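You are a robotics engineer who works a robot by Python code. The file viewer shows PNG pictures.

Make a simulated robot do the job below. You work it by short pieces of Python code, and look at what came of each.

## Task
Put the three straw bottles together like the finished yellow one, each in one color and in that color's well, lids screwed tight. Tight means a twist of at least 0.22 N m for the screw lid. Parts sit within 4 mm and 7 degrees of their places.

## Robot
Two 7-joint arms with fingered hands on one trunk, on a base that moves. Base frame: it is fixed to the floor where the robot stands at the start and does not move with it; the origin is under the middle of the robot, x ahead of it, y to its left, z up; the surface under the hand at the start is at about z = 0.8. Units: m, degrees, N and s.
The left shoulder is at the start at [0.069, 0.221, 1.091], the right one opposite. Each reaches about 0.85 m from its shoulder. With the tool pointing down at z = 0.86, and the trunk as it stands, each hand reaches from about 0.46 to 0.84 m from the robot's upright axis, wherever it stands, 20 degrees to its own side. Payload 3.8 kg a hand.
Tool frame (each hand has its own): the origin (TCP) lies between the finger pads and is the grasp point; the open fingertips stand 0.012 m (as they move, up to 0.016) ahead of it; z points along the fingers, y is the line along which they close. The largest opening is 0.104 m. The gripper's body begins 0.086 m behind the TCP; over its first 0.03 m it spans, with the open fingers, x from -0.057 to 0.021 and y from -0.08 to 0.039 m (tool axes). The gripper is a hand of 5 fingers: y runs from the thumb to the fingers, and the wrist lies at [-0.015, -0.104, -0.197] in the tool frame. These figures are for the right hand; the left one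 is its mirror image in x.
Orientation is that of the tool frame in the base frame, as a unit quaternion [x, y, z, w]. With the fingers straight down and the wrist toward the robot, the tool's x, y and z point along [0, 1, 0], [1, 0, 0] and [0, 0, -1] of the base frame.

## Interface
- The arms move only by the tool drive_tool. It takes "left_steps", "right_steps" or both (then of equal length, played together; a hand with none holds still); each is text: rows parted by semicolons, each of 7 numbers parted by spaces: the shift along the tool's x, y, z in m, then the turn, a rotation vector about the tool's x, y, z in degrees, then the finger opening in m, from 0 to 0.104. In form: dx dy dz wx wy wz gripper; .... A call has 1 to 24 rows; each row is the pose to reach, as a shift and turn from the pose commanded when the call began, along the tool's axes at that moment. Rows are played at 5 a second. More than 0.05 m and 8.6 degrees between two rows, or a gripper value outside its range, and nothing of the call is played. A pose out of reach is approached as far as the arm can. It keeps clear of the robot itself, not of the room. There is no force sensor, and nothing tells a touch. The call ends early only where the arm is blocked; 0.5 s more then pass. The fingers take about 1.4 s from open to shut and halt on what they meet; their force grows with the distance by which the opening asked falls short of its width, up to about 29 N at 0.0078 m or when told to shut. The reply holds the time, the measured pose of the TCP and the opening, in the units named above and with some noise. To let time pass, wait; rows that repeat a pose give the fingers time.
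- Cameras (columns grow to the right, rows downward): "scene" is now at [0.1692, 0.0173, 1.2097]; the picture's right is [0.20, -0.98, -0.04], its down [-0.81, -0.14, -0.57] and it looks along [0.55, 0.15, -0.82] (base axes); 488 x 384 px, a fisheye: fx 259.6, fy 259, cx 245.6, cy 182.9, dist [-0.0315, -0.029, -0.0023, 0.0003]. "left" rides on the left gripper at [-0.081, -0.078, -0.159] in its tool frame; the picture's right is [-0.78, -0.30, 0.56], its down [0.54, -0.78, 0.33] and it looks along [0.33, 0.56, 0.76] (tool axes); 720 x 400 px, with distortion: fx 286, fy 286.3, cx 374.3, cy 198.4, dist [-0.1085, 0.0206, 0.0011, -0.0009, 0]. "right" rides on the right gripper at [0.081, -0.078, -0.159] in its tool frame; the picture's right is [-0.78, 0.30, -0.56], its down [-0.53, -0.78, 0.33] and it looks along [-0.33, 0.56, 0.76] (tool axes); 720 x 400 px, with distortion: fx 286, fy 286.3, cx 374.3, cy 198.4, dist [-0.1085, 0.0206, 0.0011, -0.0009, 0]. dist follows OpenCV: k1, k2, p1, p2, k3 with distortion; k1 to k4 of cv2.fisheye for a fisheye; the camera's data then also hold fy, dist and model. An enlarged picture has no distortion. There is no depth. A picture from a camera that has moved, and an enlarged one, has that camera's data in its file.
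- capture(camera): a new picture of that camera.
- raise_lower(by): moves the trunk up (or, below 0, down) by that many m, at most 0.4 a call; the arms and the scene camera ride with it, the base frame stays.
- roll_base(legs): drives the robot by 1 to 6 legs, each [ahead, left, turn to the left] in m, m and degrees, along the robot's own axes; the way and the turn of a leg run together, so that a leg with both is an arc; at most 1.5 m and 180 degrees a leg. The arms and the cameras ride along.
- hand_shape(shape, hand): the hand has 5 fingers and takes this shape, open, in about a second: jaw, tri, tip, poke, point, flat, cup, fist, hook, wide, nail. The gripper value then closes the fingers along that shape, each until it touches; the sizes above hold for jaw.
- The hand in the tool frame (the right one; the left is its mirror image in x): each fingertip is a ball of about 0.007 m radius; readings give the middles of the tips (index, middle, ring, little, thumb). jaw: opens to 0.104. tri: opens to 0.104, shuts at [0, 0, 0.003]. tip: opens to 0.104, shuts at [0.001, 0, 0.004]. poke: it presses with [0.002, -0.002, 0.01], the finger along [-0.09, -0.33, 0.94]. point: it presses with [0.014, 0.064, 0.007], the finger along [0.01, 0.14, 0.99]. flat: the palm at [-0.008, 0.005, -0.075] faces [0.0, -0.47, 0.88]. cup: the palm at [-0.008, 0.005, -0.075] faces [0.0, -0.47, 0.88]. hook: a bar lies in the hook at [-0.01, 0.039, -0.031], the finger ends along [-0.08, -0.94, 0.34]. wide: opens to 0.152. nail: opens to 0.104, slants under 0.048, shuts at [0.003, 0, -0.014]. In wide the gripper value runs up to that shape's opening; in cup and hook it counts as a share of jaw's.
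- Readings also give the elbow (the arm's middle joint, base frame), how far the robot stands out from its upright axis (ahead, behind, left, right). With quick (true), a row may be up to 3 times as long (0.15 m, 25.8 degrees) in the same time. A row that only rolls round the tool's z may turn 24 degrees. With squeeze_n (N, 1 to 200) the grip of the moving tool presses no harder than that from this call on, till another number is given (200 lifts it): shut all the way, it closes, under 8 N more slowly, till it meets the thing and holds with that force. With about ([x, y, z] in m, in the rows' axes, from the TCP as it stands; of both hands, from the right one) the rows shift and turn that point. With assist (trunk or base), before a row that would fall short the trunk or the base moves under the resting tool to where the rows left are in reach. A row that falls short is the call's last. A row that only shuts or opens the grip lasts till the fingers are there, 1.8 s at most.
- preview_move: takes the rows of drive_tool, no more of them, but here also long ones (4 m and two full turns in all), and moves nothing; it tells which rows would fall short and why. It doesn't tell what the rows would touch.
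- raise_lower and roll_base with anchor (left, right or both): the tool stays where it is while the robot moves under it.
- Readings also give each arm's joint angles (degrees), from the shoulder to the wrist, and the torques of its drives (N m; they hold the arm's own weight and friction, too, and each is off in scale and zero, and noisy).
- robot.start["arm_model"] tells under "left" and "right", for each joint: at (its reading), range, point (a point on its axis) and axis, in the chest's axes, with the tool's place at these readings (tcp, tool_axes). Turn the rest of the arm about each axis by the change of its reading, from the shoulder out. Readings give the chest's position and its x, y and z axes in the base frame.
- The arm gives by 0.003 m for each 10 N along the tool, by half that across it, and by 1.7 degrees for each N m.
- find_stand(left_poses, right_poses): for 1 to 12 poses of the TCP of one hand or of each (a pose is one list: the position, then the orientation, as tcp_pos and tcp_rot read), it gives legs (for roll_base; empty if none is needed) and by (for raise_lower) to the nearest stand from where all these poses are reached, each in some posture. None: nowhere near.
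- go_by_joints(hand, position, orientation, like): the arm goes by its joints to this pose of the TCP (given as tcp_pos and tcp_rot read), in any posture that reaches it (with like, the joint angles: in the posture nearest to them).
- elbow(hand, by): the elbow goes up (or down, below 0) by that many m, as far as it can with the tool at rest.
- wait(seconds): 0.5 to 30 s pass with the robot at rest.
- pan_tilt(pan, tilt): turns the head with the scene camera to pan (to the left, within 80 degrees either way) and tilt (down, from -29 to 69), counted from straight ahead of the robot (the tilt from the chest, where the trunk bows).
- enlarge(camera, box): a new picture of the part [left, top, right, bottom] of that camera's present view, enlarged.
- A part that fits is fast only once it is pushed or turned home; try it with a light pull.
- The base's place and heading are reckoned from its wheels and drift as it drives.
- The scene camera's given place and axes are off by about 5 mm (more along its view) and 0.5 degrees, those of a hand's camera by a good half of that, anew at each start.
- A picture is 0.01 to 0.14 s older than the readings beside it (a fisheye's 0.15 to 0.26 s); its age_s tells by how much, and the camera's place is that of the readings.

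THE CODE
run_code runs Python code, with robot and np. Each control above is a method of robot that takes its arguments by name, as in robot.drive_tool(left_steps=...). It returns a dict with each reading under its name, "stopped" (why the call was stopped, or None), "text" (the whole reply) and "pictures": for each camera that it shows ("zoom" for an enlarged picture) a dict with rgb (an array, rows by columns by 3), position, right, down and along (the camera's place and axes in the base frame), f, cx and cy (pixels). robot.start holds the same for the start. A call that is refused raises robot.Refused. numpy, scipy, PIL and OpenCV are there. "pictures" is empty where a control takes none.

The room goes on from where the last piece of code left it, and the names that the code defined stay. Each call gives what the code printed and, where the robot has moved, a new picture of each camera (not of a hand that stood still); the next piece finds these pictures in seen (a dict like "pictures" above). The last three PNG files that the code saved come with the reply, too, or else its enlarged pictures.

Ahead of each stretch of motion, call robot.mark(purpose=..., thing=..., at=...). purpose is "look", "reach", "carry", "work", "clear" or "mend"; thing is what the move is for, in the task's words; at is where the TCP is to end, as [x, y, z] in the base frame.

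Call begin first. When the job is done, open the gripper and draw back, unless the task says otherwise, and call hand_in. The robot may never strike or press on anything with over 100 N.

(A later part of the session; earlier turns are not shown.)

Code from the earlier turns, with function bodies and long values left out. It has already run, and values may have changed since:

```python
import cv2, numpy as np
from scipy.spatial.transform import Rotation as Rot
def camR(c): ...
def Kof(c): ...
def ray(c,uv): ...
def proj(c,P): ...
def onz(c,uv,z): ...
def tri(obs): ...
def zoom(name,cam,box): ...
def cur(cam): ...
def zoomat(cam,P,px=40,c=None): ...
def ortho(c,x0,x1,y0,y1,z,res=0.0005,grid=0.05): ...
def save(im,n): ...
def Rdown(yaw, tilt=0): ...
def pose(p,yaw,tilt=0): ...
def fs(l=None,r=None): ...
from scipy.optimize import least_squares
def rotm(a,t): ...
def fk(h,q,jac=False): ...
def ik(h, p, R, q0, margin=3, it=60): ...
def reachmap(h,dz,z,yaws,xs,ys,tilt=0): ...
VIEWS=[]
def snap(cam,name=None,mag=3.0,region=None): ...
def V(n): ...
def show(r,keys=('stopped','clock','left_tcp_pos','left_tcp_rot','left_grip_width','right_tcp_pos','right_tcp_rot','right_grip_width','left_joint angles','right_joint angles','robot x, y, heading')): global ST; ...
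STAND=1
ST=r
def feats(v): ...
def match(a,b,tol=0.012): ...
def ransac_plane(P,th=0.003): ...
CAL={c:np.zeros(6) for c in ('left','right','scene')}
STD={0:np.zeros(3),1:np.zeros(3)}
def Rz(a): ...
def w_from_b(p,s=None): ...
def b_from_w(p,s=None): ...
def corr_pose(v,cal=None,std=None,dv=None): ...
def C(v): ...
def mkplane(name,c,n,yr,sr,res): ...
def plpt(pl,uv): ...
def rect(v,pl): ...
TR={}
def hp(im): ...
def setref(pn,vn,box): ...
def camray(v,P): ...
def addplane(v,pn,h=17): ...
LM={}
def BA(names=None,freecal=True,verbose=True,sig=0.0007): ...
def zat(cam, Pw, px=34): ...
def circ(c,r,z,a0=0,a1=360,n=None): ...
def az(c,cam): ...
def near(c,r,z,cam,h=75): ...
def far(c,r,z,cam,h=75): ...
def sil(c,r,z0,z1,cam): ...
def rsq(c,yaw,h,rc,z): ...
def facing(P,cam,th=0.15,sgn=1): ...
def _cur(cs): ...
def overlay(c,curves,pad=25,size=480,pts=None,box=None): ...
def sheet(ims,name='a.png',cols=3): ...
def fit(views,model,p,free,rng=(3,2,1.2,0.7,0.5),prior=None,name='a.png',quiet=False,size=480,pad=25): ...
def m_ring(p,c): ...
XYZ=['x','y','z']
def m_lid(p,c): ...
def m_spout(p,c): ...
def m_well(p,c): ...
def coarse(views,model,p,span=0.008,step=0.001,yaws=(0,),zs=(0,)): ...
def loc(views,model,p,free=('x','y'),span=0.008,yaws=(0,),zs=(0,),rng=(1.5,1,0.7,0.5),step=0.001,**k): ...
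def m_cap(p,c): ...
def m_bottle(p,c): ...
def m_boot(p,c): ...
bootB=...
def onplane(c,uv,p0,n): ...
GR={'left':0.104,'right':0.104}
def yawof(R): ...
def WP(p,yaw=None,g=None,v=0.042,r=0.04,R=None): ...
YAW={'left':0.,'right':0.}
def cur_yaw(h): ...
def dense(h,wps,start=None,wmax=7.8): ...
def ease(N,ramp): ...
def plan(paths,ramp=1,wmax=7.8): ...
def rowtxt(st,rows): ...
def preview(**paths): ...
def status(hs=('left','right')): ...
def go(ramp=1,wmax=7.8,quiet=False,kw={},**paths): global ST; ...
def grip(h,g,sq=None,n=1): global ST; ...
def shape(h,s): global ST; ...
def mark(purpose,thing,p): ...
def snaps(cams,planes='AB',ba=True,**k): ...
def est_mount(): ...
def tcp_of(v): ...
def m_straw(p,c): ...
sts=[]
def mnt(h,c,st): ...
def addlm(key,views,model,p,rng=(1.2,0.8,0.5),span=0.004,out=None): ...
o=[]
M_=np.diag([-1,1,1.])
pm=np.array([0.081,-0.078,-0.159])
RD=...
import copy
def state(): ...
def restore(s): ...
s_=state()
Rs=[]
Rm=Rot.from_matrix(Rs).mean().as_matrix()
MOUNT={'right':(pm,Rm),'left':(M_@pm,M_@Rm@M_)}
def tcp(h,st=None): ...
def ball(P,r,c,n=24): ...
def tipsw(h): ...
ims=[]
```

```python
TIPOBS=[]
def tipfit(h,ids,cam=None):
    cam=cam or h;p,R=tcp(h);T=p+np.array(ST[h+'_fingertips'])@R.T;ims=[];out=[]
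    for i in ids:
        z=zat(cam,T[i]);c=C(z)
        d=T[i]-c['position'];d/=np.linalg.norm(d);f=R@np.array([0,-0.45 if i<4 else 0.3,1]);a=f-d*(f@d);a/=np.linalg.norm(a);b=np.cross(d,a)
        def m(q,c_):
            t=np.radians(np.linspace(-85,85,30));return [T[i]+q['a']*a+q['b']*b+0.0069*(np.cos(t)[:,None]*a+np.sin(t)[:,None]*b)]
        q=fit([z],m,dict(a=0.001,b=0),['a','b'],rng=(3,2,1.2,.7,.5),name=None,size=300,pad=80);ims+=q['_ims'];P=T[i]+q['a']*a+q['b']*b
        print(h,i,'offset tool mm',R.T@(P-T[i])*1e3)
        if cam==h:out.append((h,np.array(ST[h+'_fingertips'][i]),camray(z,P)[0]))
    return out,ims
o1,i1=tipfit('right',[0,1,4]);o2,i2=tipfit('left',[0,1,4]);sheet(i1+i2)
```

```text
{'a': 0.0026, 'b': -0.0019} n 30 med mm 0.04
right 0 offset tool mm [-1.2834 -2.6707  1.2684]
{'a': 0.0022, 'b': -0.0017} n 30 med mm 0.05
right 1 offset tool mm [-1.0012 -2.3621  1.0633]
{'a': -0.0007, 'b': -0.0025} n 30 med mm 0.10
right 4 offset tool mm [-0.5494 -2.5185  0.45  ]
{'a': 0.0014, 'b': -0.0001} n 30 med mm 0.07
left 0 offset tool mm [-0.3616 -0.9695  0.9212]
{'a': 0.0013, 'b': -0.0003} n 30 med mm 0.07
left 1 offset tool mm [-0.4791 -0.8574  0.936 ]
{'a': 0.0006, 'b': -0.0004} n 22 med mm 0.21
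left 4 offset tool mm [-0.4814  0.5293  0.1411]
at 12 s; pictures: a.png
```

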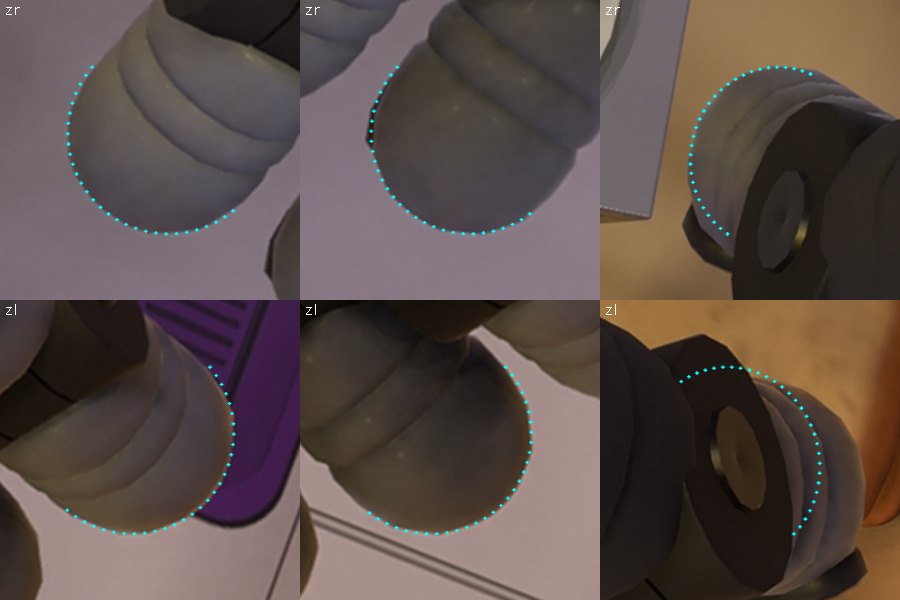

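```python
fd=np.array([0,-0.45,1]);fd=fd/np.linalg.norm(fd)*0.001
TIPOBS=[(h,p+fd,d) for h,p,d in o1[:2]+o2[:2]]
import inspect
def tipres(cal):
    r=[]
    for h,p,d in TIPOBS:
        pm_,Rm_=MOUNT[h];q=Rm_.T@(p-pm_);q=Rot.from_rotvec(cal[h][3:]).as_matrix().T@(q-cal[h][:3])
        r.append((q-d*(q@d))/0.0004)
    return np.concatenate(r)
def BA(names=None,verbose=True,sig=0.0004,last=6):
    tr={k:{n:d for n,d in t.items() if names is None or n in names} for k,t in TR.items()};tr={k:t for k,t in tr.items() if len(t)>=2}
    keys=list(tr);vn=sorted({n for t in tr.values() for n in t},key=lambda n:int(n[1:]));vs=[V(n) for n in vn];vi={n:i for i,n in enumerate(vn)}
    ti=np.array([i for i,k in enumerate(keys) for n in tr[k]]);oi=np.array([vi[n] for k in keys for n in tr[k]]);D=np.array([d for k in keys for d in tr[k].values()])
    w0=np.array([1.0 if k[0]=='obj' else 0.5 for k in keys for n in tr[k]])
    e1=np.cross(D,[0,1,0]);e1/=np.linalg.norm(e1,axis=1)[:,None];e2=np.cross(D,e1)
    cams=['left','right','scene'];sts=sorted({v['stand'] for v in vs}-{0})
    w=w0.copy();P0=np.array([v['position'] for v in vs]);R0=Rot.from_matrix([camR(v) for v in vs]).as_matrix()
    ci=np.array([cams.index(v['cam']) for v in vs]);si=np.array([([0]+sts).index(v['stand']) for v in vs])
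    def unpack(x):
        cal={c:x[6*i:6*i+6] for i,c in enumerate(cams)};std={0:np.zeros(3)};std.update({s:x[18+3*i:21+3*i] for i,s in enumerate(sts)})
        return cal,std,x[18+3*len(sts):].reshape(-1,6)
    def res(x,full=False):
        cal,std,dv=unpack(x)
        d6=x[:18].reshape(3,6)[ci]+dv;S=np.vstack([np.zeros(3),x[18:18+3*len(sts)].reshape(-1,3)])[si]
        Zs=Rot.from_rotvec(np.c_[0*S[:,:2],S[:,2]]).as_matrix()
        p=(np.einsum('nij,nj->ni',Zs,P0+np.einsum('nij,nj->ni',R0,d6[:,:3]))+np.c_[S[:,:2],0*S[:,0]])[oi];R=(Zs@R0@Rot.from_rotvec(d6[:,3:]).as_matrix())[oi]
        d=np.einsum('nij,nj->ni',R,D);M=(np.eye(3)-d[:,:,None]*d[:,None,:])*(w**2/dist2)[:,None,None]
        A=np.stack([np.bincount(ti,M[:,i,j]) for i in range(3) for j in range(3)],1).reshape(-1,3,3);mb=np.einsum('nij,nj->ni',M,p);b=np.stack([np.bincount(ti,mb[:,i]) for i in range(3)],1)
        X=np.linalg.solve(A+1e-9*np.eye(3),b[:,:,None])[:,:,0]
        q=np.einsum('nji,nj->ni',R,X[ti]-p);dn=np.linalg.norm(q,axis=1);q/=dn[:,None]
        r=np.c_[(q*e1).sum(1),(q*e2).sum(1)]
        if full:return r,X,dn
        pr=[cal[c]/([.003]*3+[.0055]*3 if c!='scene' else [.005,.005,.008]+[.009]*3) for c in cams]+[std[s]/[.03,.03,.04] for s in sts]+[(dv/([.0004]*3+[.0006]*3)).ravel(),tipres(cal)]
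        return np.concatenate([(r*w[:,None]).ravel()/sig]+pr)
    x=np.concatenate([CAL[c] for c in cams]+[STD[s] for s in sts]+[v.get('dv',np.zeros(6)) for v in vs])
    dist2=np.full(len(D),0.3)
    for it in range(4):
        r0_=res(x);J=np.stack([(res(x+1e-6*e)-r0_)/1e-6 for e in np.eye(len(x))],1);x=x-np.linalg.solve(J.T@J,J.T@r0_)
        r,X,dn=res(x,True);dist2=dn**2;e=np.linalg.norm(r,axis=1);w=w0/np.sqrt(1+(e/(2.5*sig))**2)
    cal,std,dv=unpack(x);CAL.update({c:cal[c].copy() for c in cal});STD.update({s:std[s].copy() for s in std})
    for v,d in zip(vs,dv):v['dv']=d.copy()
    LM.update({k:X[i] for i,k in enumerate(keys)})
    if verbose:
        for c in cams:print(c,'t mm',np.round(CAL[c][:3]*1e3,2),'r deg',np.round(np.degrees(CAL[c][3:]),3))
        print('stands',{s:np.round(np.r_[STD[s][:2]*1e3,np.degrees(STD[s][2])],2).tolist() for s in sts},'tips',np.round(tipres(cal)*.4,1))
        for i,n in list(enumerate(vn))[-last:]:print(n,(oi==i).sum(),'med mrad %.2f'%(1e3*np.median(e[oi==i])),np.round(dv[i][:3]*1e3,2),np.round(np.degrees(dv[i][3:]),3))
        print('obj outliers',[(keys[ti[j]][1],vn[oi[j]],round(e[j]*dn[j]*1e3,1)) for j in range(len(e)) if keys[ti[j]][0]=='obj' and e[j]*dn[j]>0.0005])
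BA(last=9)
for i in range(3): sts[i]=loc(['r7','l6','s8'],m_straw,sts[i],XYZ,span=0.004,zs=(-.002,0,.002),name=None)
sheet(sum([s['_ims'] for s in sts],[]))
bootB=loc(['r4','s8','l6'],m_boot,bootB,XYZ+['yaw'],span=0.006,zs=(-.002,0,.002),name='b.png')
status()
```

```text
left t mm [-1.1  -0.3  -3.33] r deg [-0.24   0.21  -0.166]
right t mm [ 0.18 -0.53  0.15] r deg [ 0.319 -0.039  0.096]
scene t mm [ 2.18 -0.82  4.51] r deg [0.258 0.076 0.197]
stands {1: [1.21, 8.61, -0.12]} tips [-0.1 -0.5  0.  -0.1 -0.1  0.   0.2 -0.2 -0.   0.1 -0.1  0. ]
l0 64 med mrad 0.04 [-0.21  0.17 -0.24] [ 0.    -0.007  0.009]
r1 40 med mrad 0.10 [-0.36  0.05  0.13] [ 0.013  0.007 -0.039]
s2 99 med mrad 0.06 [ 0.48  0.03 -0.03] [-0.003  0.028  0.041]
l3 77 med mrad 0.08 [-0.18 -0.13 -0.17] [ 0.003 -0.014 -0.015]
r4 89 med mrad 0.07 [ 0.07  0.56 -0.01] [-0.02  -0.015  0.035]
s5 72 med mrad 0.07 [-0.49  0.02 -0.22] [ 0.01  -0.03  -0.042]
l6 39 med mrad 0.15 [-0.01  0.21  0.34] [-0.014  0.012  0.004]
r7 7 med mrad 0.14 [ 0.41 -0.03 -0.15] [-0.005  0.011  0.004]
s8 74 med mrad 0.05 [ 0.03 -0.06  0.26] [-0.006  0.003  0.002]
obj outliers []
{'x': 0.6915, 'y': -0.5592, 'z': 0.9215} n 281 med mm 0.18
{'x': 0.7047, 'y': -0.6133, 'z': 0.9215} n 277 med mm 0.14
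{'x': 0.7147, 'y': -0.6656, 'z': 0.9211} n 250 med mm 0.14
{'x': 0.532, 'y': -0.551, 'z': 0.8009, 'yaw': 38.9647} n 268 med mm 0.26
left p [ 0.442  -0.3262  1.0213] yaw -44.86 tilt [0.03 0.13] w 0.0855 q [-11.2, 125.9, 37.9, 120.0, 122.3, -44.9, 1.3] elb [ 0.135 -0.022  1.251] tq [13.56, 5.12, 6.2, -4.3, -0.09, 0.94, -0.04]
right p [ 0.7242 -0.6708  1.0012] yaw 0.33 tilt [0.06 0.3 ] w 0.0496 q [106.7, 26.6, -75.9, 51.5, -112.2, 71.7, -154.6] elb [ 0.32  -0.796  1.116] tq [21.4, 0.94, 3.93, -0.08, -0.22, -0.83, 0.2]
at 12 s; pictures: a.png, b.png
```

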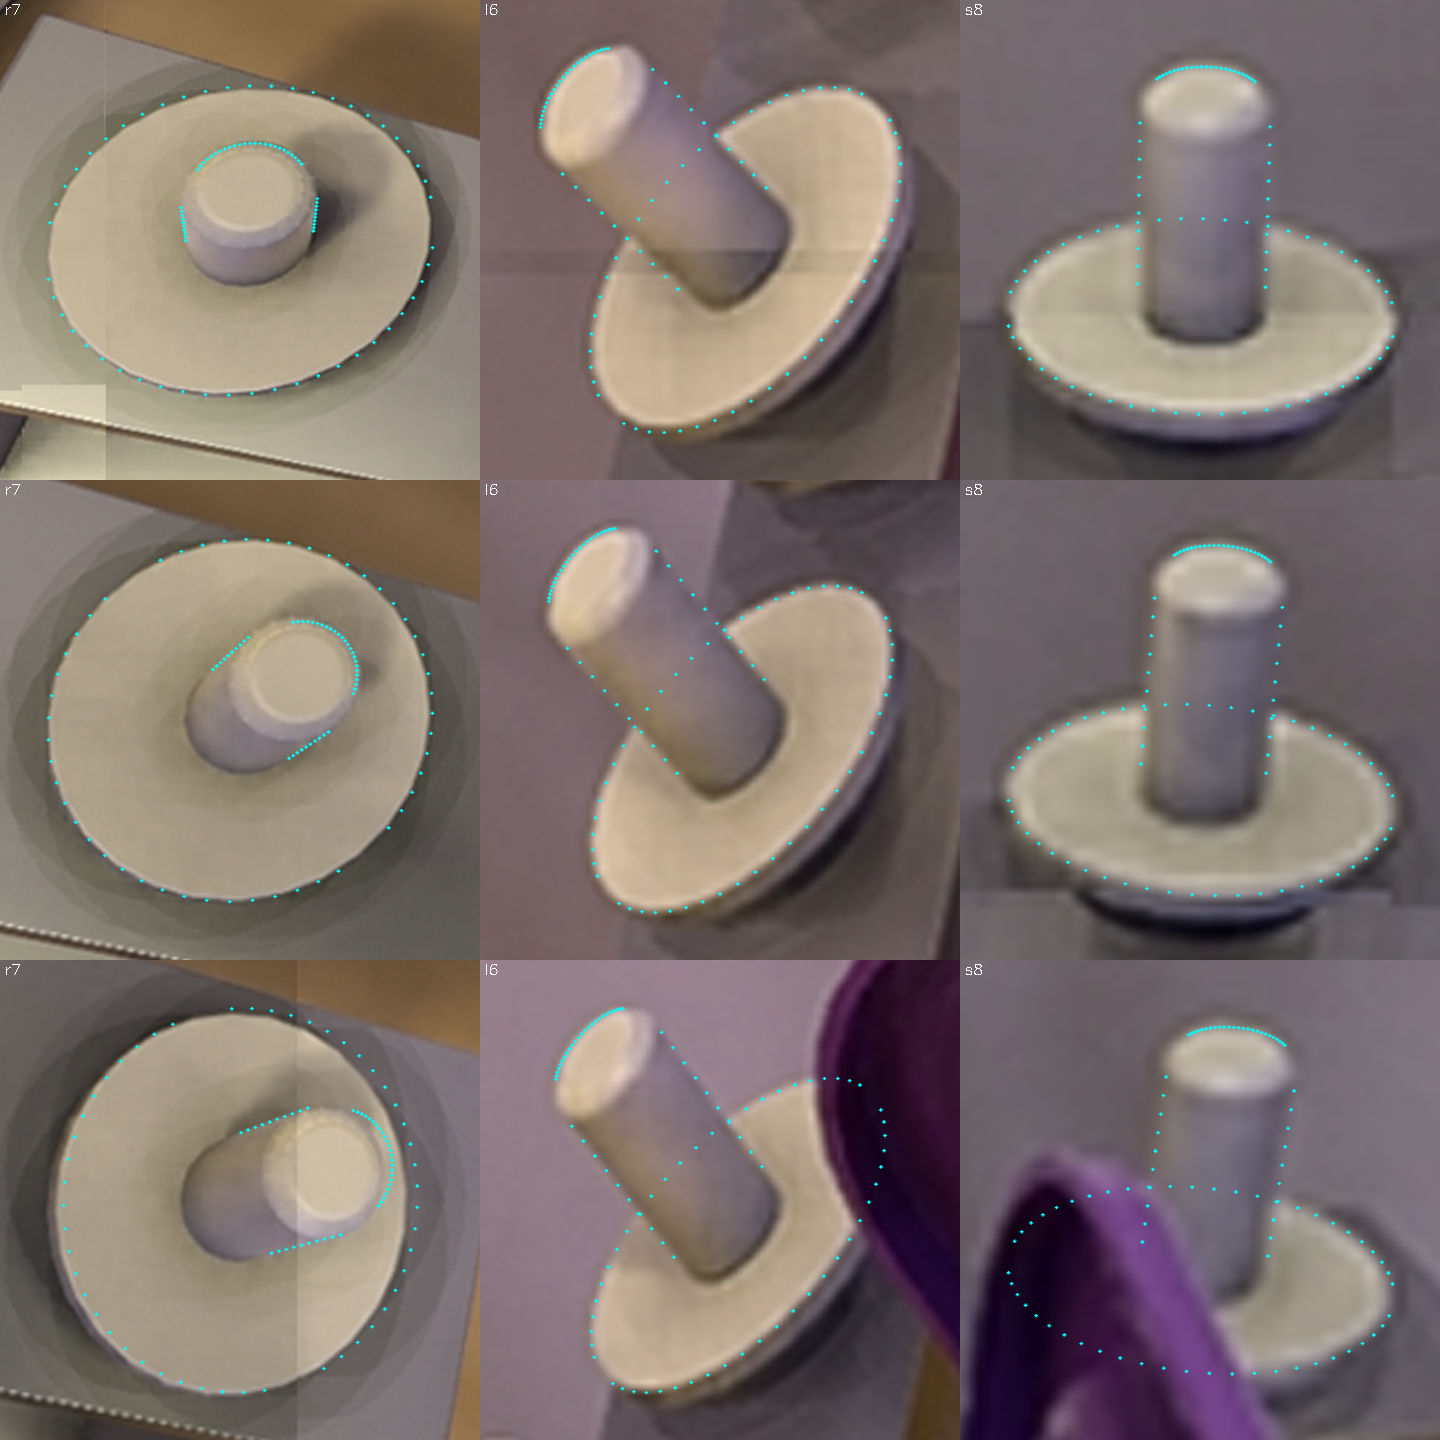

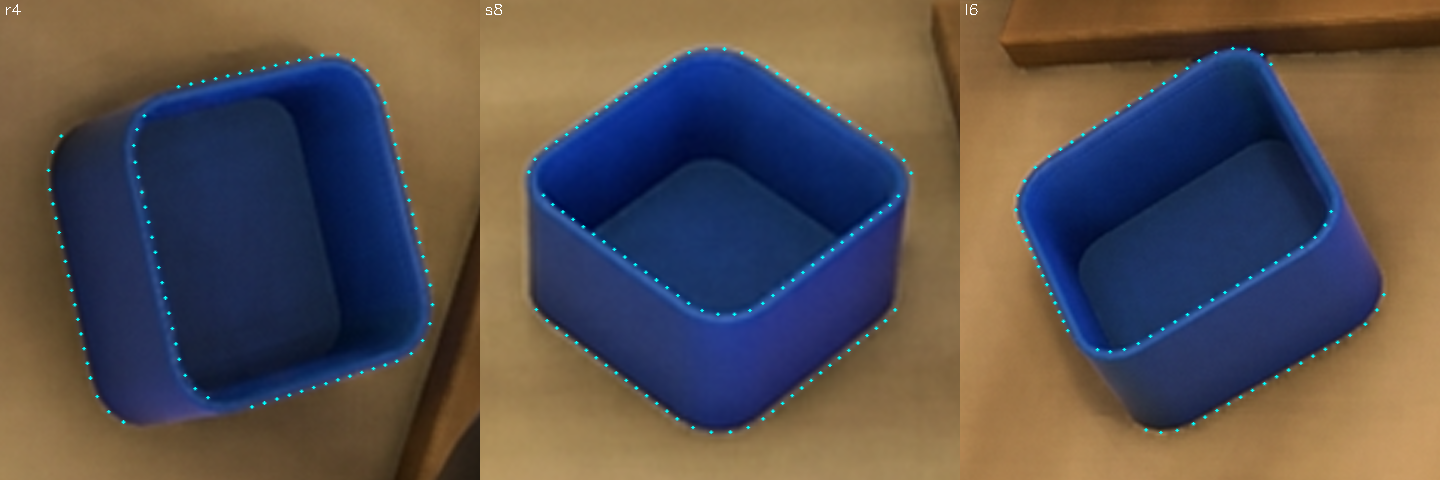

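```python
s3=np.array([0.7143,-0.665])
mark('reach','straw',[*s3,0.937])
go(right=[WP([*s3,0.965],0,0.04,v=0.025,r=0.015),WP([*s3,0.937],0,v=0.015)])
def look(h,P,px=50,cams=None):
    return [zat(c,P,px if c==h else 34) for c in (cams or (h,'scene'))]
zs=look('right',[*s3,0.93],cams=('right','left','scene'))
q=loc(zs[:1],m_straw,sts[2],span=0.004,name=None)
T=tipsw('right')[[0,1,4]];sheet([overlay(C(z),[ball(P,0.007,C(z)) for P in T]+m_straw(q,C(z)),size=560) for z in zs])
```

```text
t 14.2 5 rows
right p [ 0.711  -0.6671  0.9364] yaw -0.30 tilt [-0.13 -0.28] w 0.0396 q [100.5, 31.9, -78.4, 62.6, -116.1, 67.0, -146.6] elb [ 0.308 -0.82   1.087] tq [21.86, 0.15, 5.59, -0.54, -0.25, -0.67, 0.14]
{'x': 0.7126, 'y': -0.6655} n 93 med mm 0.07
at 14 s; pictures: scene, right, a.png
```

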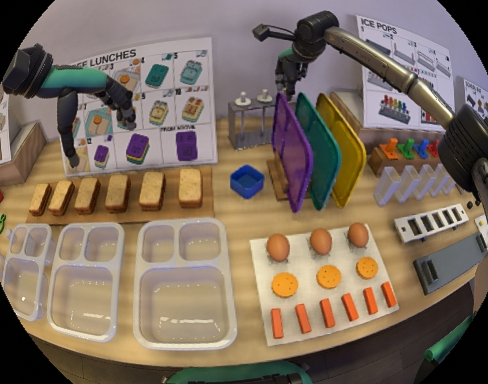

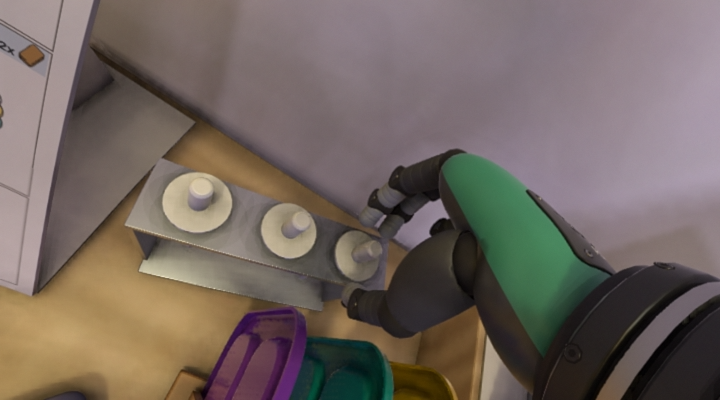

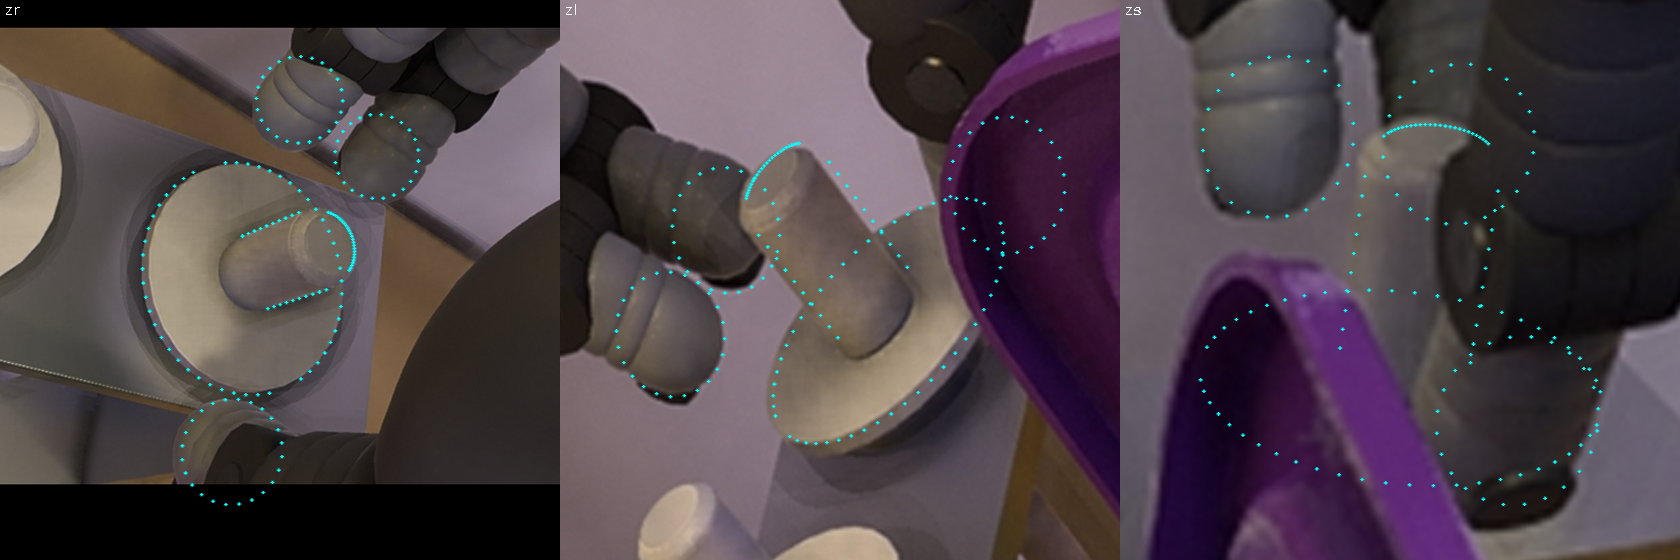

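```python
CMD={'right':tcp('right'),'left':(np.array([0.440,-0.3266,1.0219]),Rdown(-45))}
def cur_yaw(h,R=None):
    y=yawof(CMD[h][1] if R is None else R);return y+360*round((YAW[h]-y)/360)
_dense=dense
def plan(paths,ramp=1,wmax=7.8):
    D={}
    for h,w in paths.items():
        D[h]=dense2(h,w,wmax)
    S=max(d[0][-1] for d in D.values());N=1
    while ease(N,ramp)[1]<S and not(N==1 and S<=1):N+=1
    u=ease(N,ramp)[0];out={}
    for h,(s,pts,meta,st) in D.items():
        ss=u*s[-1];Q=np.array([np.interp(ss,s,pts[:,k]) for k in range(7)]).T;gi=np.clip(np.searchsorted(s,ss-1e-7),0,len(s)-1)
        out[h]=(st,[(q[:3],Rot.from_rotvec(q[4:]).as_matrix()@Rdown(q[3]),meta[i,0],q[3]) for q,i in zip(Q,gi)])
    return out
def dense2(h,wps,wmax=7.8):
    p0,R0=CMD[h];y0=cur_yaw(h)
    def tl(R,y): return Rot.from_matrix(R@Rdown(y).T).as_rotvec()
    K=[np.r_[p0,y0,tl(R0,y0)]];G=[GR[h]];Vv=[None];Rr=[0]
    for w in wps:
        if w['R'] is not None:
            y=yawof(w['R']);y+=360*round(((w['yaw'] if w['yaw'] is not None else K[-1][3])-y)/360);t=tl(w['R'],y)
        else: y=K[-1][3] if w['yaw'] is None else w['yaw'];t=np.zeros(3)
        K.append(np.r_[w['p'],y,t]);G.append(G[-1] if w['g'] is None else w['g']);Vv.append(w['v']);Rr.append(w['r'])
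    pts=[];meta=[];a=K[0]
    for i in range(1,len(K)):
        rnd=i<len(K)-1 and Rr[i]>0
        if rnd:
            f1=min(0.5,Rr[i]/max(1e-6,np.linalg.norm(K[i][:3]-K[i-1][:3])));f2=min(0.5,Rr[i]/max(1e-6,np.linalg.norm(K[i+1][:3]-K[i][:3])))
            b=K[i]+(K[i-1]-K[i])*f1;c=K[i]+(K[i+1]-K[i])*f2
        else:b=c=K[i]
        for t in np.linspace(0,1,40,endpoint=False):pts.append(a+(b-a)*t);meta.append((G[i],Vv[i]))
        if rnd:
            for t in np.linspace(0,1,30,endpoint=False):
                pts.append((1-t)**2*b+2*t*(1-t)*K[i]+t*t*c);meta.append((G[i] if t<.5 else G[i+1],Vv[i]*(1-t)+Vv[i+1]*t))
        a=c
    pts.append(K[-1]);meta.append((G[-1],Vv[-1]));pts=np.array(pts);meta=np.array(meta)
    d=np.diff(pts,axis=0);ang=np.sqrt(d[:,3]**2+np.degrees(np.linalg.norm(d[:,4:],axis=1))**2)
    s=np.r_[0,np.cumsum(np.maximum(np.linalg.norm(d[:,:3],axis=1)/meta[:-1,1],ang/wmax)+1e-9)]
    return s,pts,meta,(p0,R0)
def status(hs=('left','right')):
    for h in hs:
        p,R=tcp(h);y=cur_yaw(h,R);t=np.degrees(Rot.from_matrix(R@Rdown(y).T).as_rotvec())
        print(h,'p',p,'yaw %.2f'%y,'tilt',np.round(t[:2],2),'err mm',np.round((p-CMD[h][0])*1e3,1),'deg',np.round(np.degrees(Rot.from_matrix(R@CMD[h][1].T).as_rotvec()),2),'w',ST[h+'_grip_width'],'\n   q',ST[h+'_joint angles'],'elb',np.round(w_from_b(ST[h+'_elbow']),3),'tq',ST[h+'_joint torques'])
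def go(ramp=1,wmax=7.8,quiet=False,kw={},end=None,**paths):
    # end: a grip value for one closing row at the last pose
    global ST
    o=plan(paths,ramp,wmax)
    if end is not None:
        for h in o:
            l=o[h][1][-1];e=end[h] if isinstance(end,dict) else end
            o[h][1].append((l[0],l[1],l[2] if e is None else e,l[3]))
    N=len(next(iter(o.values()))[1]);nc=int(np.ceil(N/24));cuts=np.linspace(0,N,nc+1).round().astype(int)
    for a,b in zip(cuts[:-1],cuts[1:]):
        ST=robot.drive_tool(**{h+'_steps':rowtxt(CMD[h],o[h][1][a:b]) for h in o},**kw)
        for h in o: CMD[h]=o[h][1][b-1][:2];GR[h]=o[h][1][b-1][2];YAW[h]=o[h][1][b-1][3]
        if ST['stopped']:
            print('STOPPED',ST['stopped'],ST['text'][:400])
            for h in o:CMD[h]=tcp(h)
            break
    if not quiet:
        print('t',ST['clock'],N,'rows');status(list(o))
    return not ST['stopped']
YAW['left']=-45
go(right=[WP([0.7125,-0.6652,0.9365],0,0.03)],end=0,kw=dict(squeeze_n=12))
print(ST['right_fingertips'])
zs=look('right',[*s3,0.93],cams=('right','left','scene'))
q=loc(zs[:2],m_straw,sts[2],XYZ,span=0.004,name=None)
T=tipsw('right')[[0,1,4]];sheet([overlay(C(z),[ball(P,0.007,C(z)) for P in T]+m_straw(q,C(z)),size=560) for z in zs])
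```

```text
t 16.5 2 rows
right p [ 0.7116 -0.6643  0.938 ] yaw 0.26 tilt [-0.12  0.19] err mm [-0.9  0.9  1.5] deg [-0.12  0.19  0.26] w 0.0038 
   q [100.6, 31.3, -78.2, 61.4, -115.4, 67.2, -147.7] elb [ 0.312 -0.82   1.086] tq [21.58, 0.87, 4.99, -0.39, -0.2, -0.67, 0.17]
[[0.0078, -0.0002, 0.0031], [-0.0103, 0.0109, 0.0038], [-0.0244, -0.0067, -0.0605], [-0.0357, -0.0082, -0.065], [0.0, -0.0079, 0.0026]]
{'x': 0.7142, 'y': -0.6678, 'z': 0.9215} n 132 med mm 0.11
at 16 s; pictures: scene, right, a.png
```

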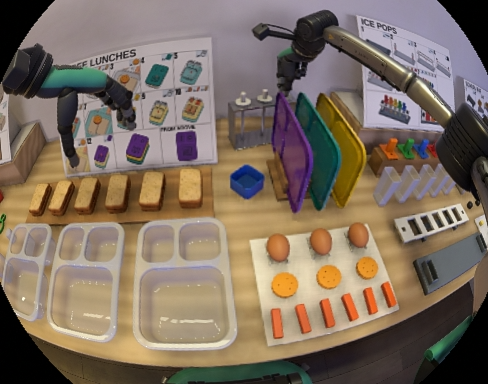

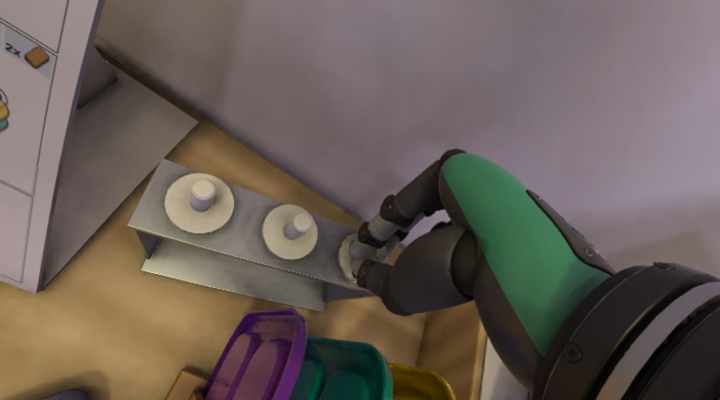

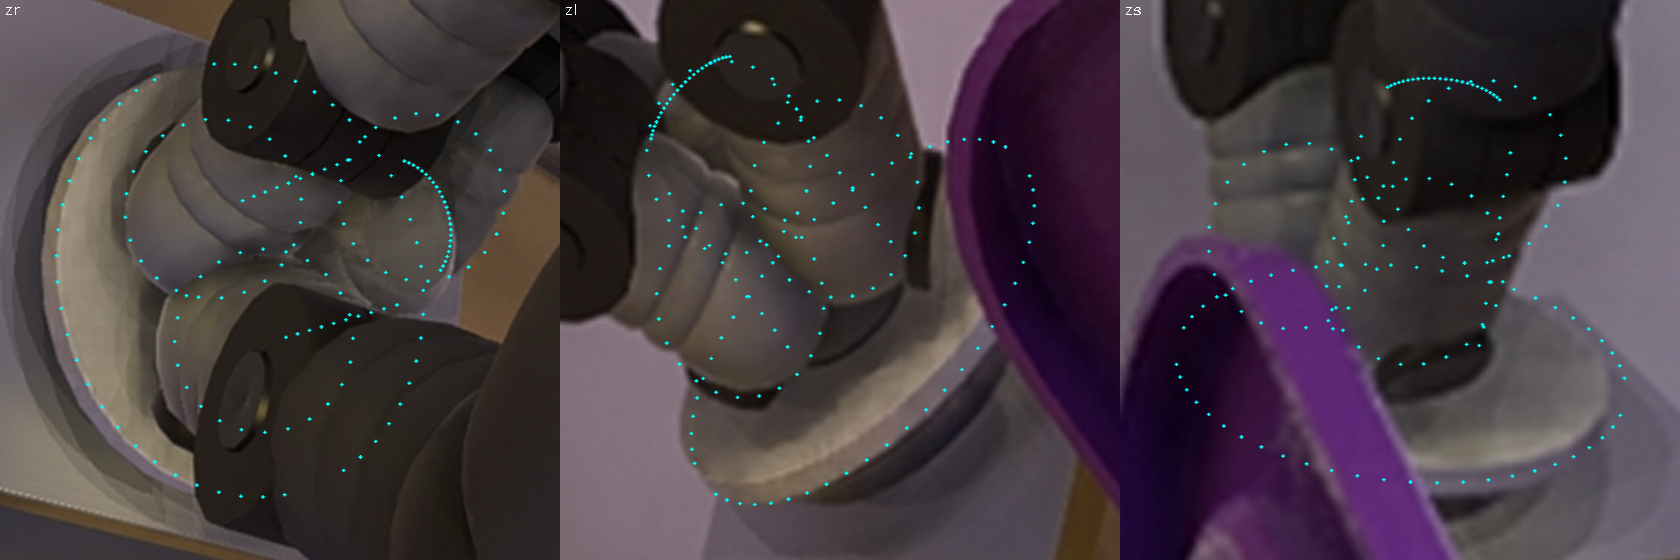

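```python
a=zat('scene',[*s3,0.88],40);b=zat('left',[*s3,0.88],45);c=zat('right',[*s3,0.93],34)
save(cv2.resize(a['rgb'],None,fx=1.6,fy=1.6,interpolation=cv2.INTER_CUBIC),'a.png');save(cv2.resize(b['rgb'],None,fx=1.6,fy=1.6,interpolation=cv2.INTER_CUBIC),'b.png');save(cv2.resize(c['rgb'],None,fx=1.6,fy=1.6,interpolation=cv2.INTER_CUBIC),'c.png')
```

```text
at 16 s; pictures: a.png, b.png, c.png
```

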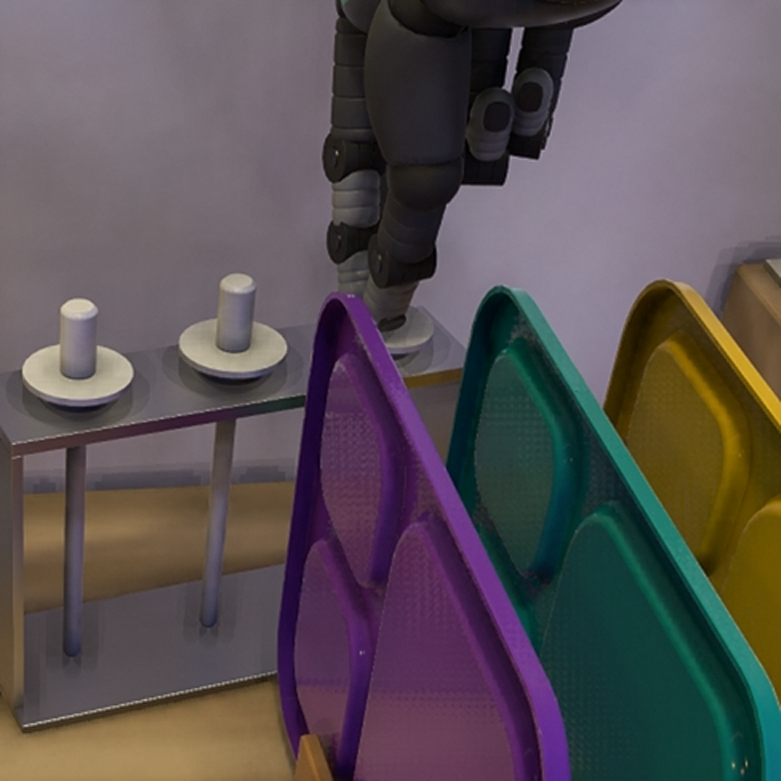

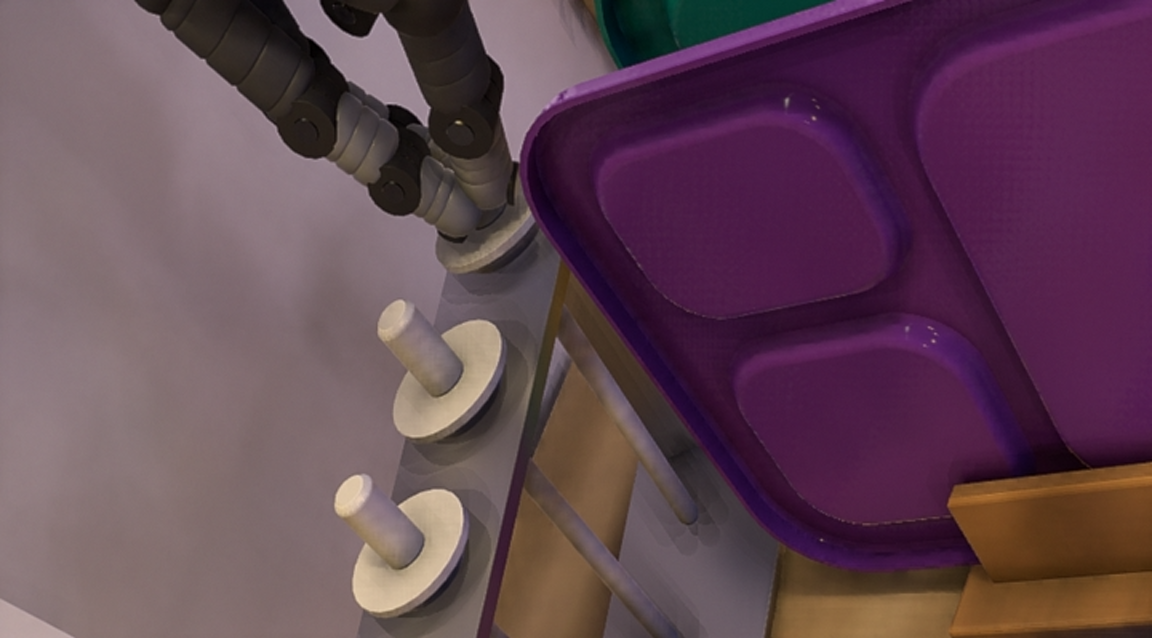

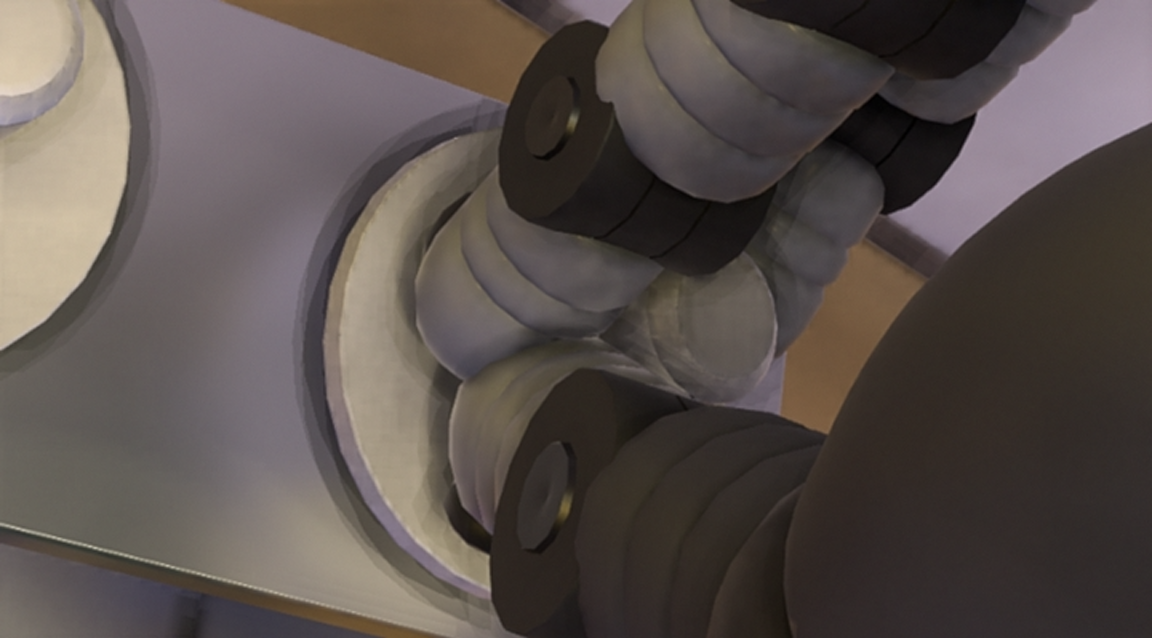

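```python
def tilted(model):
    def m(p,c):
        o=np.array([p['x'],p['y'],p['z']]);R=Rot.from_rotvec(np.radians([p.get('tx',0),p.get('ty',0),0])).as_matrix()
        c2=dict(c,position=o+R.T@(c['position']-o))
        return [((P-o)@R.T+o,k) for P,k in _cur(model(p,c2))]
    return m
zs=[zat(cam,[*s3,0.925]) for cam in('right','left','scene')]
def pick(z,pts,s=1): return [(C(z),np.array(p)/s) for p in pts]
cc=C(c);cb=C(b);ca=C(a)
disc=[(cc,p) for p in np.array([(470,138),(420,165),(380,205),(352,255),(340,320),(347,400),(372,460),(410,520),(450,560)])/1.6]+[(cb,p) for p in np.array([(437,250),(443,262),(460,266),(485,257),(510,238),(527,220)])/1.6]+[(ca,p) for p in np.array([(432,330),(425,343),(405,349),(424,315)])/1.6]
def res(x):
    o=x[:3];n=Rot.from_rotvec([x[3],x[4],0]).apply([0,0,1]);r=[np.linalg.norm(onplane(c_,p,o,n)-o)-0.0183 for c_,p in disc]
    T=o+n*0.0222;d=ray(cc,np.array([722,320])/1.6);e=T-cc['position'];r+=list(2*(e-d*(e@d)))
    return np.array(r)*1e3
s=least_squares(res,[*s3,.921,0,0]);print(s.x[:3],np.degrees(s.x[3:]),np.round(s.fun,1))
n=Rot.from_rotvec([*s.x[3:],0]).apply([0,0,1]);print('axis',n,'tip',s.x[:3]-n*0.117)
```

```text
[ 0.7134 -0.6669  0.9224] [ 5.2236 -0.1613] [-0.3 -0.2  0.1  0.4  0.3  0.  -0.5 -0.7 -0.7 -0.4 -0.7 -0.2  0.1 -0.2 -0.3 -0.7 -0.2  0.4 -0.   0.4 -0.4  0.4]
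axis [-0.0028 -0.091   0.9958] tip [ 0.7137 -0.6562  0.8059]
at 16 s; pictures: 249_zoom.png, 251_zoom.png, 253_zoom.png
```

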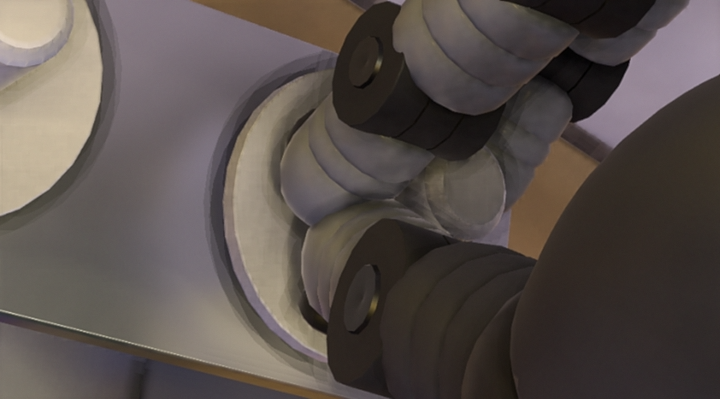

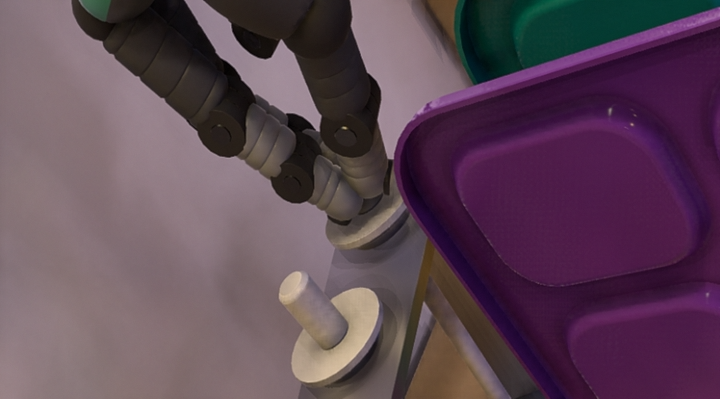

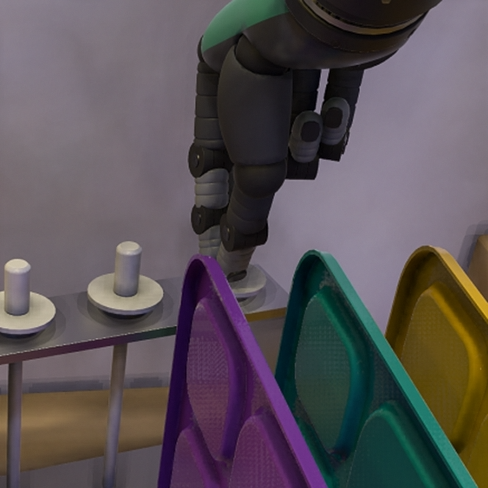

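```python
print(tri([(cb,np.array([548,97])/1.6),(ca,np.array([343,293])/1.6)]))
p0=CMD['right'][0].copy()
mark('carry','straw',p0+n*0.135)
go(right=[WP(p0+n*0.03,0,v=0.012,r=0.01),WP(p0+n*0.09,0,v=0.025)])
print(ST['right_fingertips'])
zs=[zat(cam,p0+n*0.04,45) for cam in('right','left','scene')]
```

```text
(array([ 0.6326, -0.6282,  0.9748]), [0.0006, 0.0006])
t 18.2 6 rows
right p [ 0.7121 -0.672   1.0268] yaw 0.31 tilt [-0.    0.26] err mm [-0.1  1.4  0.7] deg [-0.    0.26  0.31] w 0.0007 
   q [109.0, 28.2, -75.6, 54.7, -111.6, 74.8, -153.6] elb [ 0.318 -0.806  1.128] tq [22.09, 1.08, 4.47, 0.04, -0.28, -0.76, 0.2]
[[0.0069, -0.0042, 0.0024], [-0.0087, 0.0101, 0.0041], [-0.0251, -0.0034, -0.0656], [-0.0368, -0.0056, -0.071], [-0.0008, -0.01, 0.004]]
at 18 s; pictures: scene, right, 257_zoom.png, 259_zoom.png, 261_zoom.png
```

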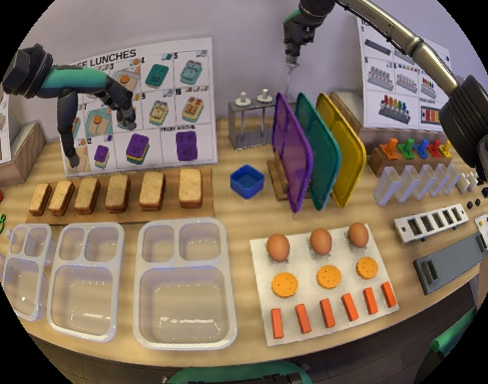

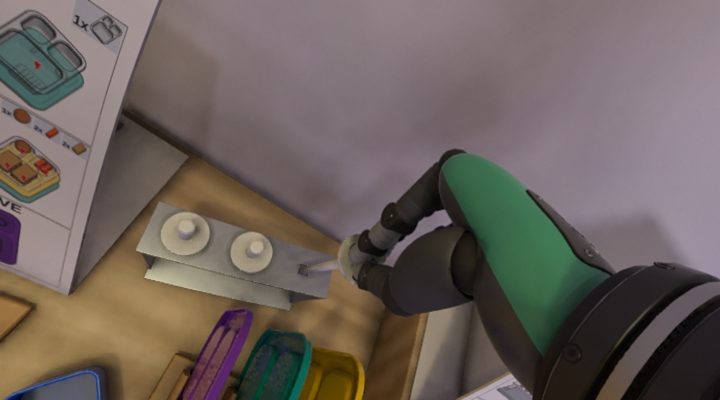

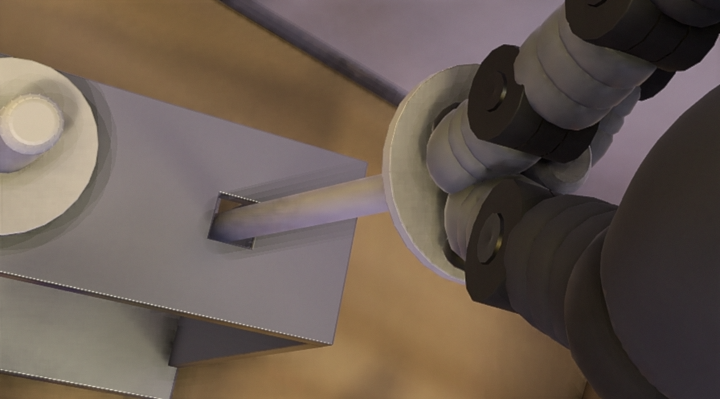

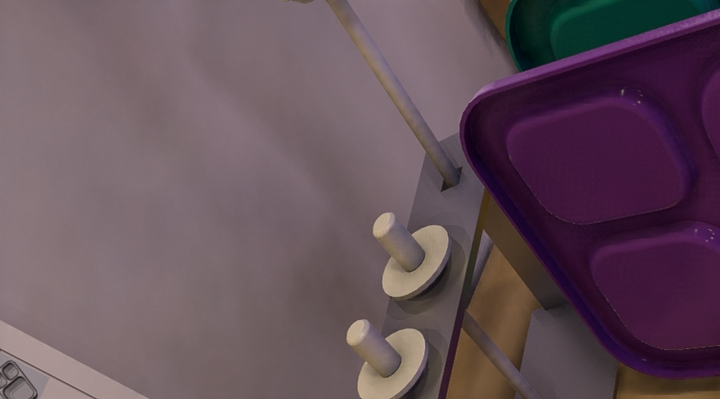

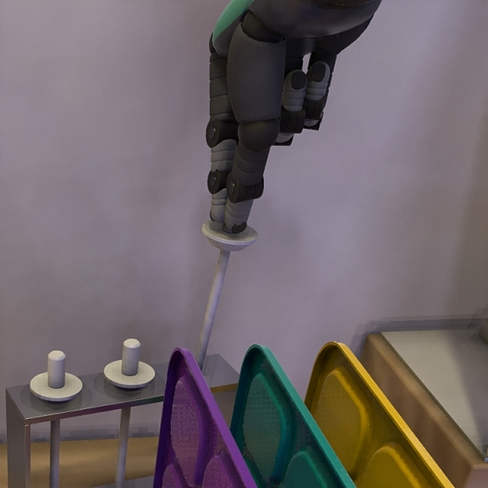

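```python
pb=np.array([bootB['x'],bootB['y']]);yb=bootB['yaw']-90
mark('reach','blue boot',[*pb,0.875])
shape('left','tri');print(ST['right_fingertips'])
go(left=[WP([pb[0]-0.012,pb[1]+0.02,0.93],yb,0.082,r=0.05),WP([*pb,0.875],yb,v=0.025)])
print(ST['right_fingertips'],ST['right_grip_width'],ST['left_fingertips'])
vs=snaps(('left',),ba=False)
addlm('bootB',vs,m_boot,bootB);BA(last=2)
bootB=loc([zat('left',[*pb,.82],70),'r4','s8','l6'],m_boot,bootB,XYZ+['yaw','H','h'],span=0.003,name='a.png')
```

```text
tri 0.1029 [[-0.0092, 0.0555, 0.0037], [0.0089, 0.0578, 0.0037], [0.0248, -0.0069, -0.0536], [0.0354, -0.009, -0.0576], [0.0, -0.0597, 0.0015]]
[[0.0081, -0.0041, 0.0022], [-0.0076, 0.0094, 0.004], [-0.0251, -0.0034, -0.0656], [-0.0368, -0.0056, -0.071], [-0.0001, -0.0101, 0.003]]
t 21.8 9 rows
left p [ 0.5053 -0.4943  0.9459] yaw -49.96 tilt [ 0.02 -0.21] err mm [-26.7  56.7  70.9] deg [ 0.02 -0.21  1.07] w 0.0839 
   q [-66.4, 146.6, 85.6, 101.6, 87.1, -54.9, 21.2] elb [ 0.296 -0.113  1.136] tq [21.08, -0.61, 8.29, -1.12, -0.16, 0.75, -0.01]
[[0.0064, -0.003, 0.0023], [-0.0087, 0.0094, 0.0044], [-0.0251, -0.0034, -0.0656], [-0.0368, -0.0056, -0.071], [0.0024, -0.0089, 0.0031]] 0.0002 [[-0.0088, 0.0481, 0.0037], [0.0089, 0.0475, 0.0038], [0.0245, -0.0064, -0.055], [0.0354, -0.0078, -0.0606], [0.0002, -0.049, 0.0027]]
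l9 [0, 9]
bootB l9 -1.27 -1.01; 
left t mm [-1.21 -0.1  -2.89] r deg [-0.232  0.222 -0.152]
right t mm [ 0.28 -0.47  0.82] r deg [ 0.297 -0.034  0.109]
scene t mm [ 2.52 -0.26  4.68] r deg [0.254 0.094 0.216]
stands {1: [1.16, 7.66, -0.12]} tips [-0.2 -0.7  0.  -0.1 -0.1  0.   0.3 -0.4 -0.   0.2 -0.2  0. ]
s8 74 med mrad 0.06 [ 0.09 -0.07  0.28] [-0.006  0.006  0.003]
l9 10 med mrad 0.08 [-0.54  0.59 -0.08] [-0.023 -0.026 -0.01 ]
obj outliers []
{'x': 0.5316, 'y': -0.5522, 'z': 0.8008, 'yaw': 39.0053, 'H': 0.0309, 'h': 0.0288} n 328 med mm 0.14
at 22 s; pictures: scene, left, a.png
```

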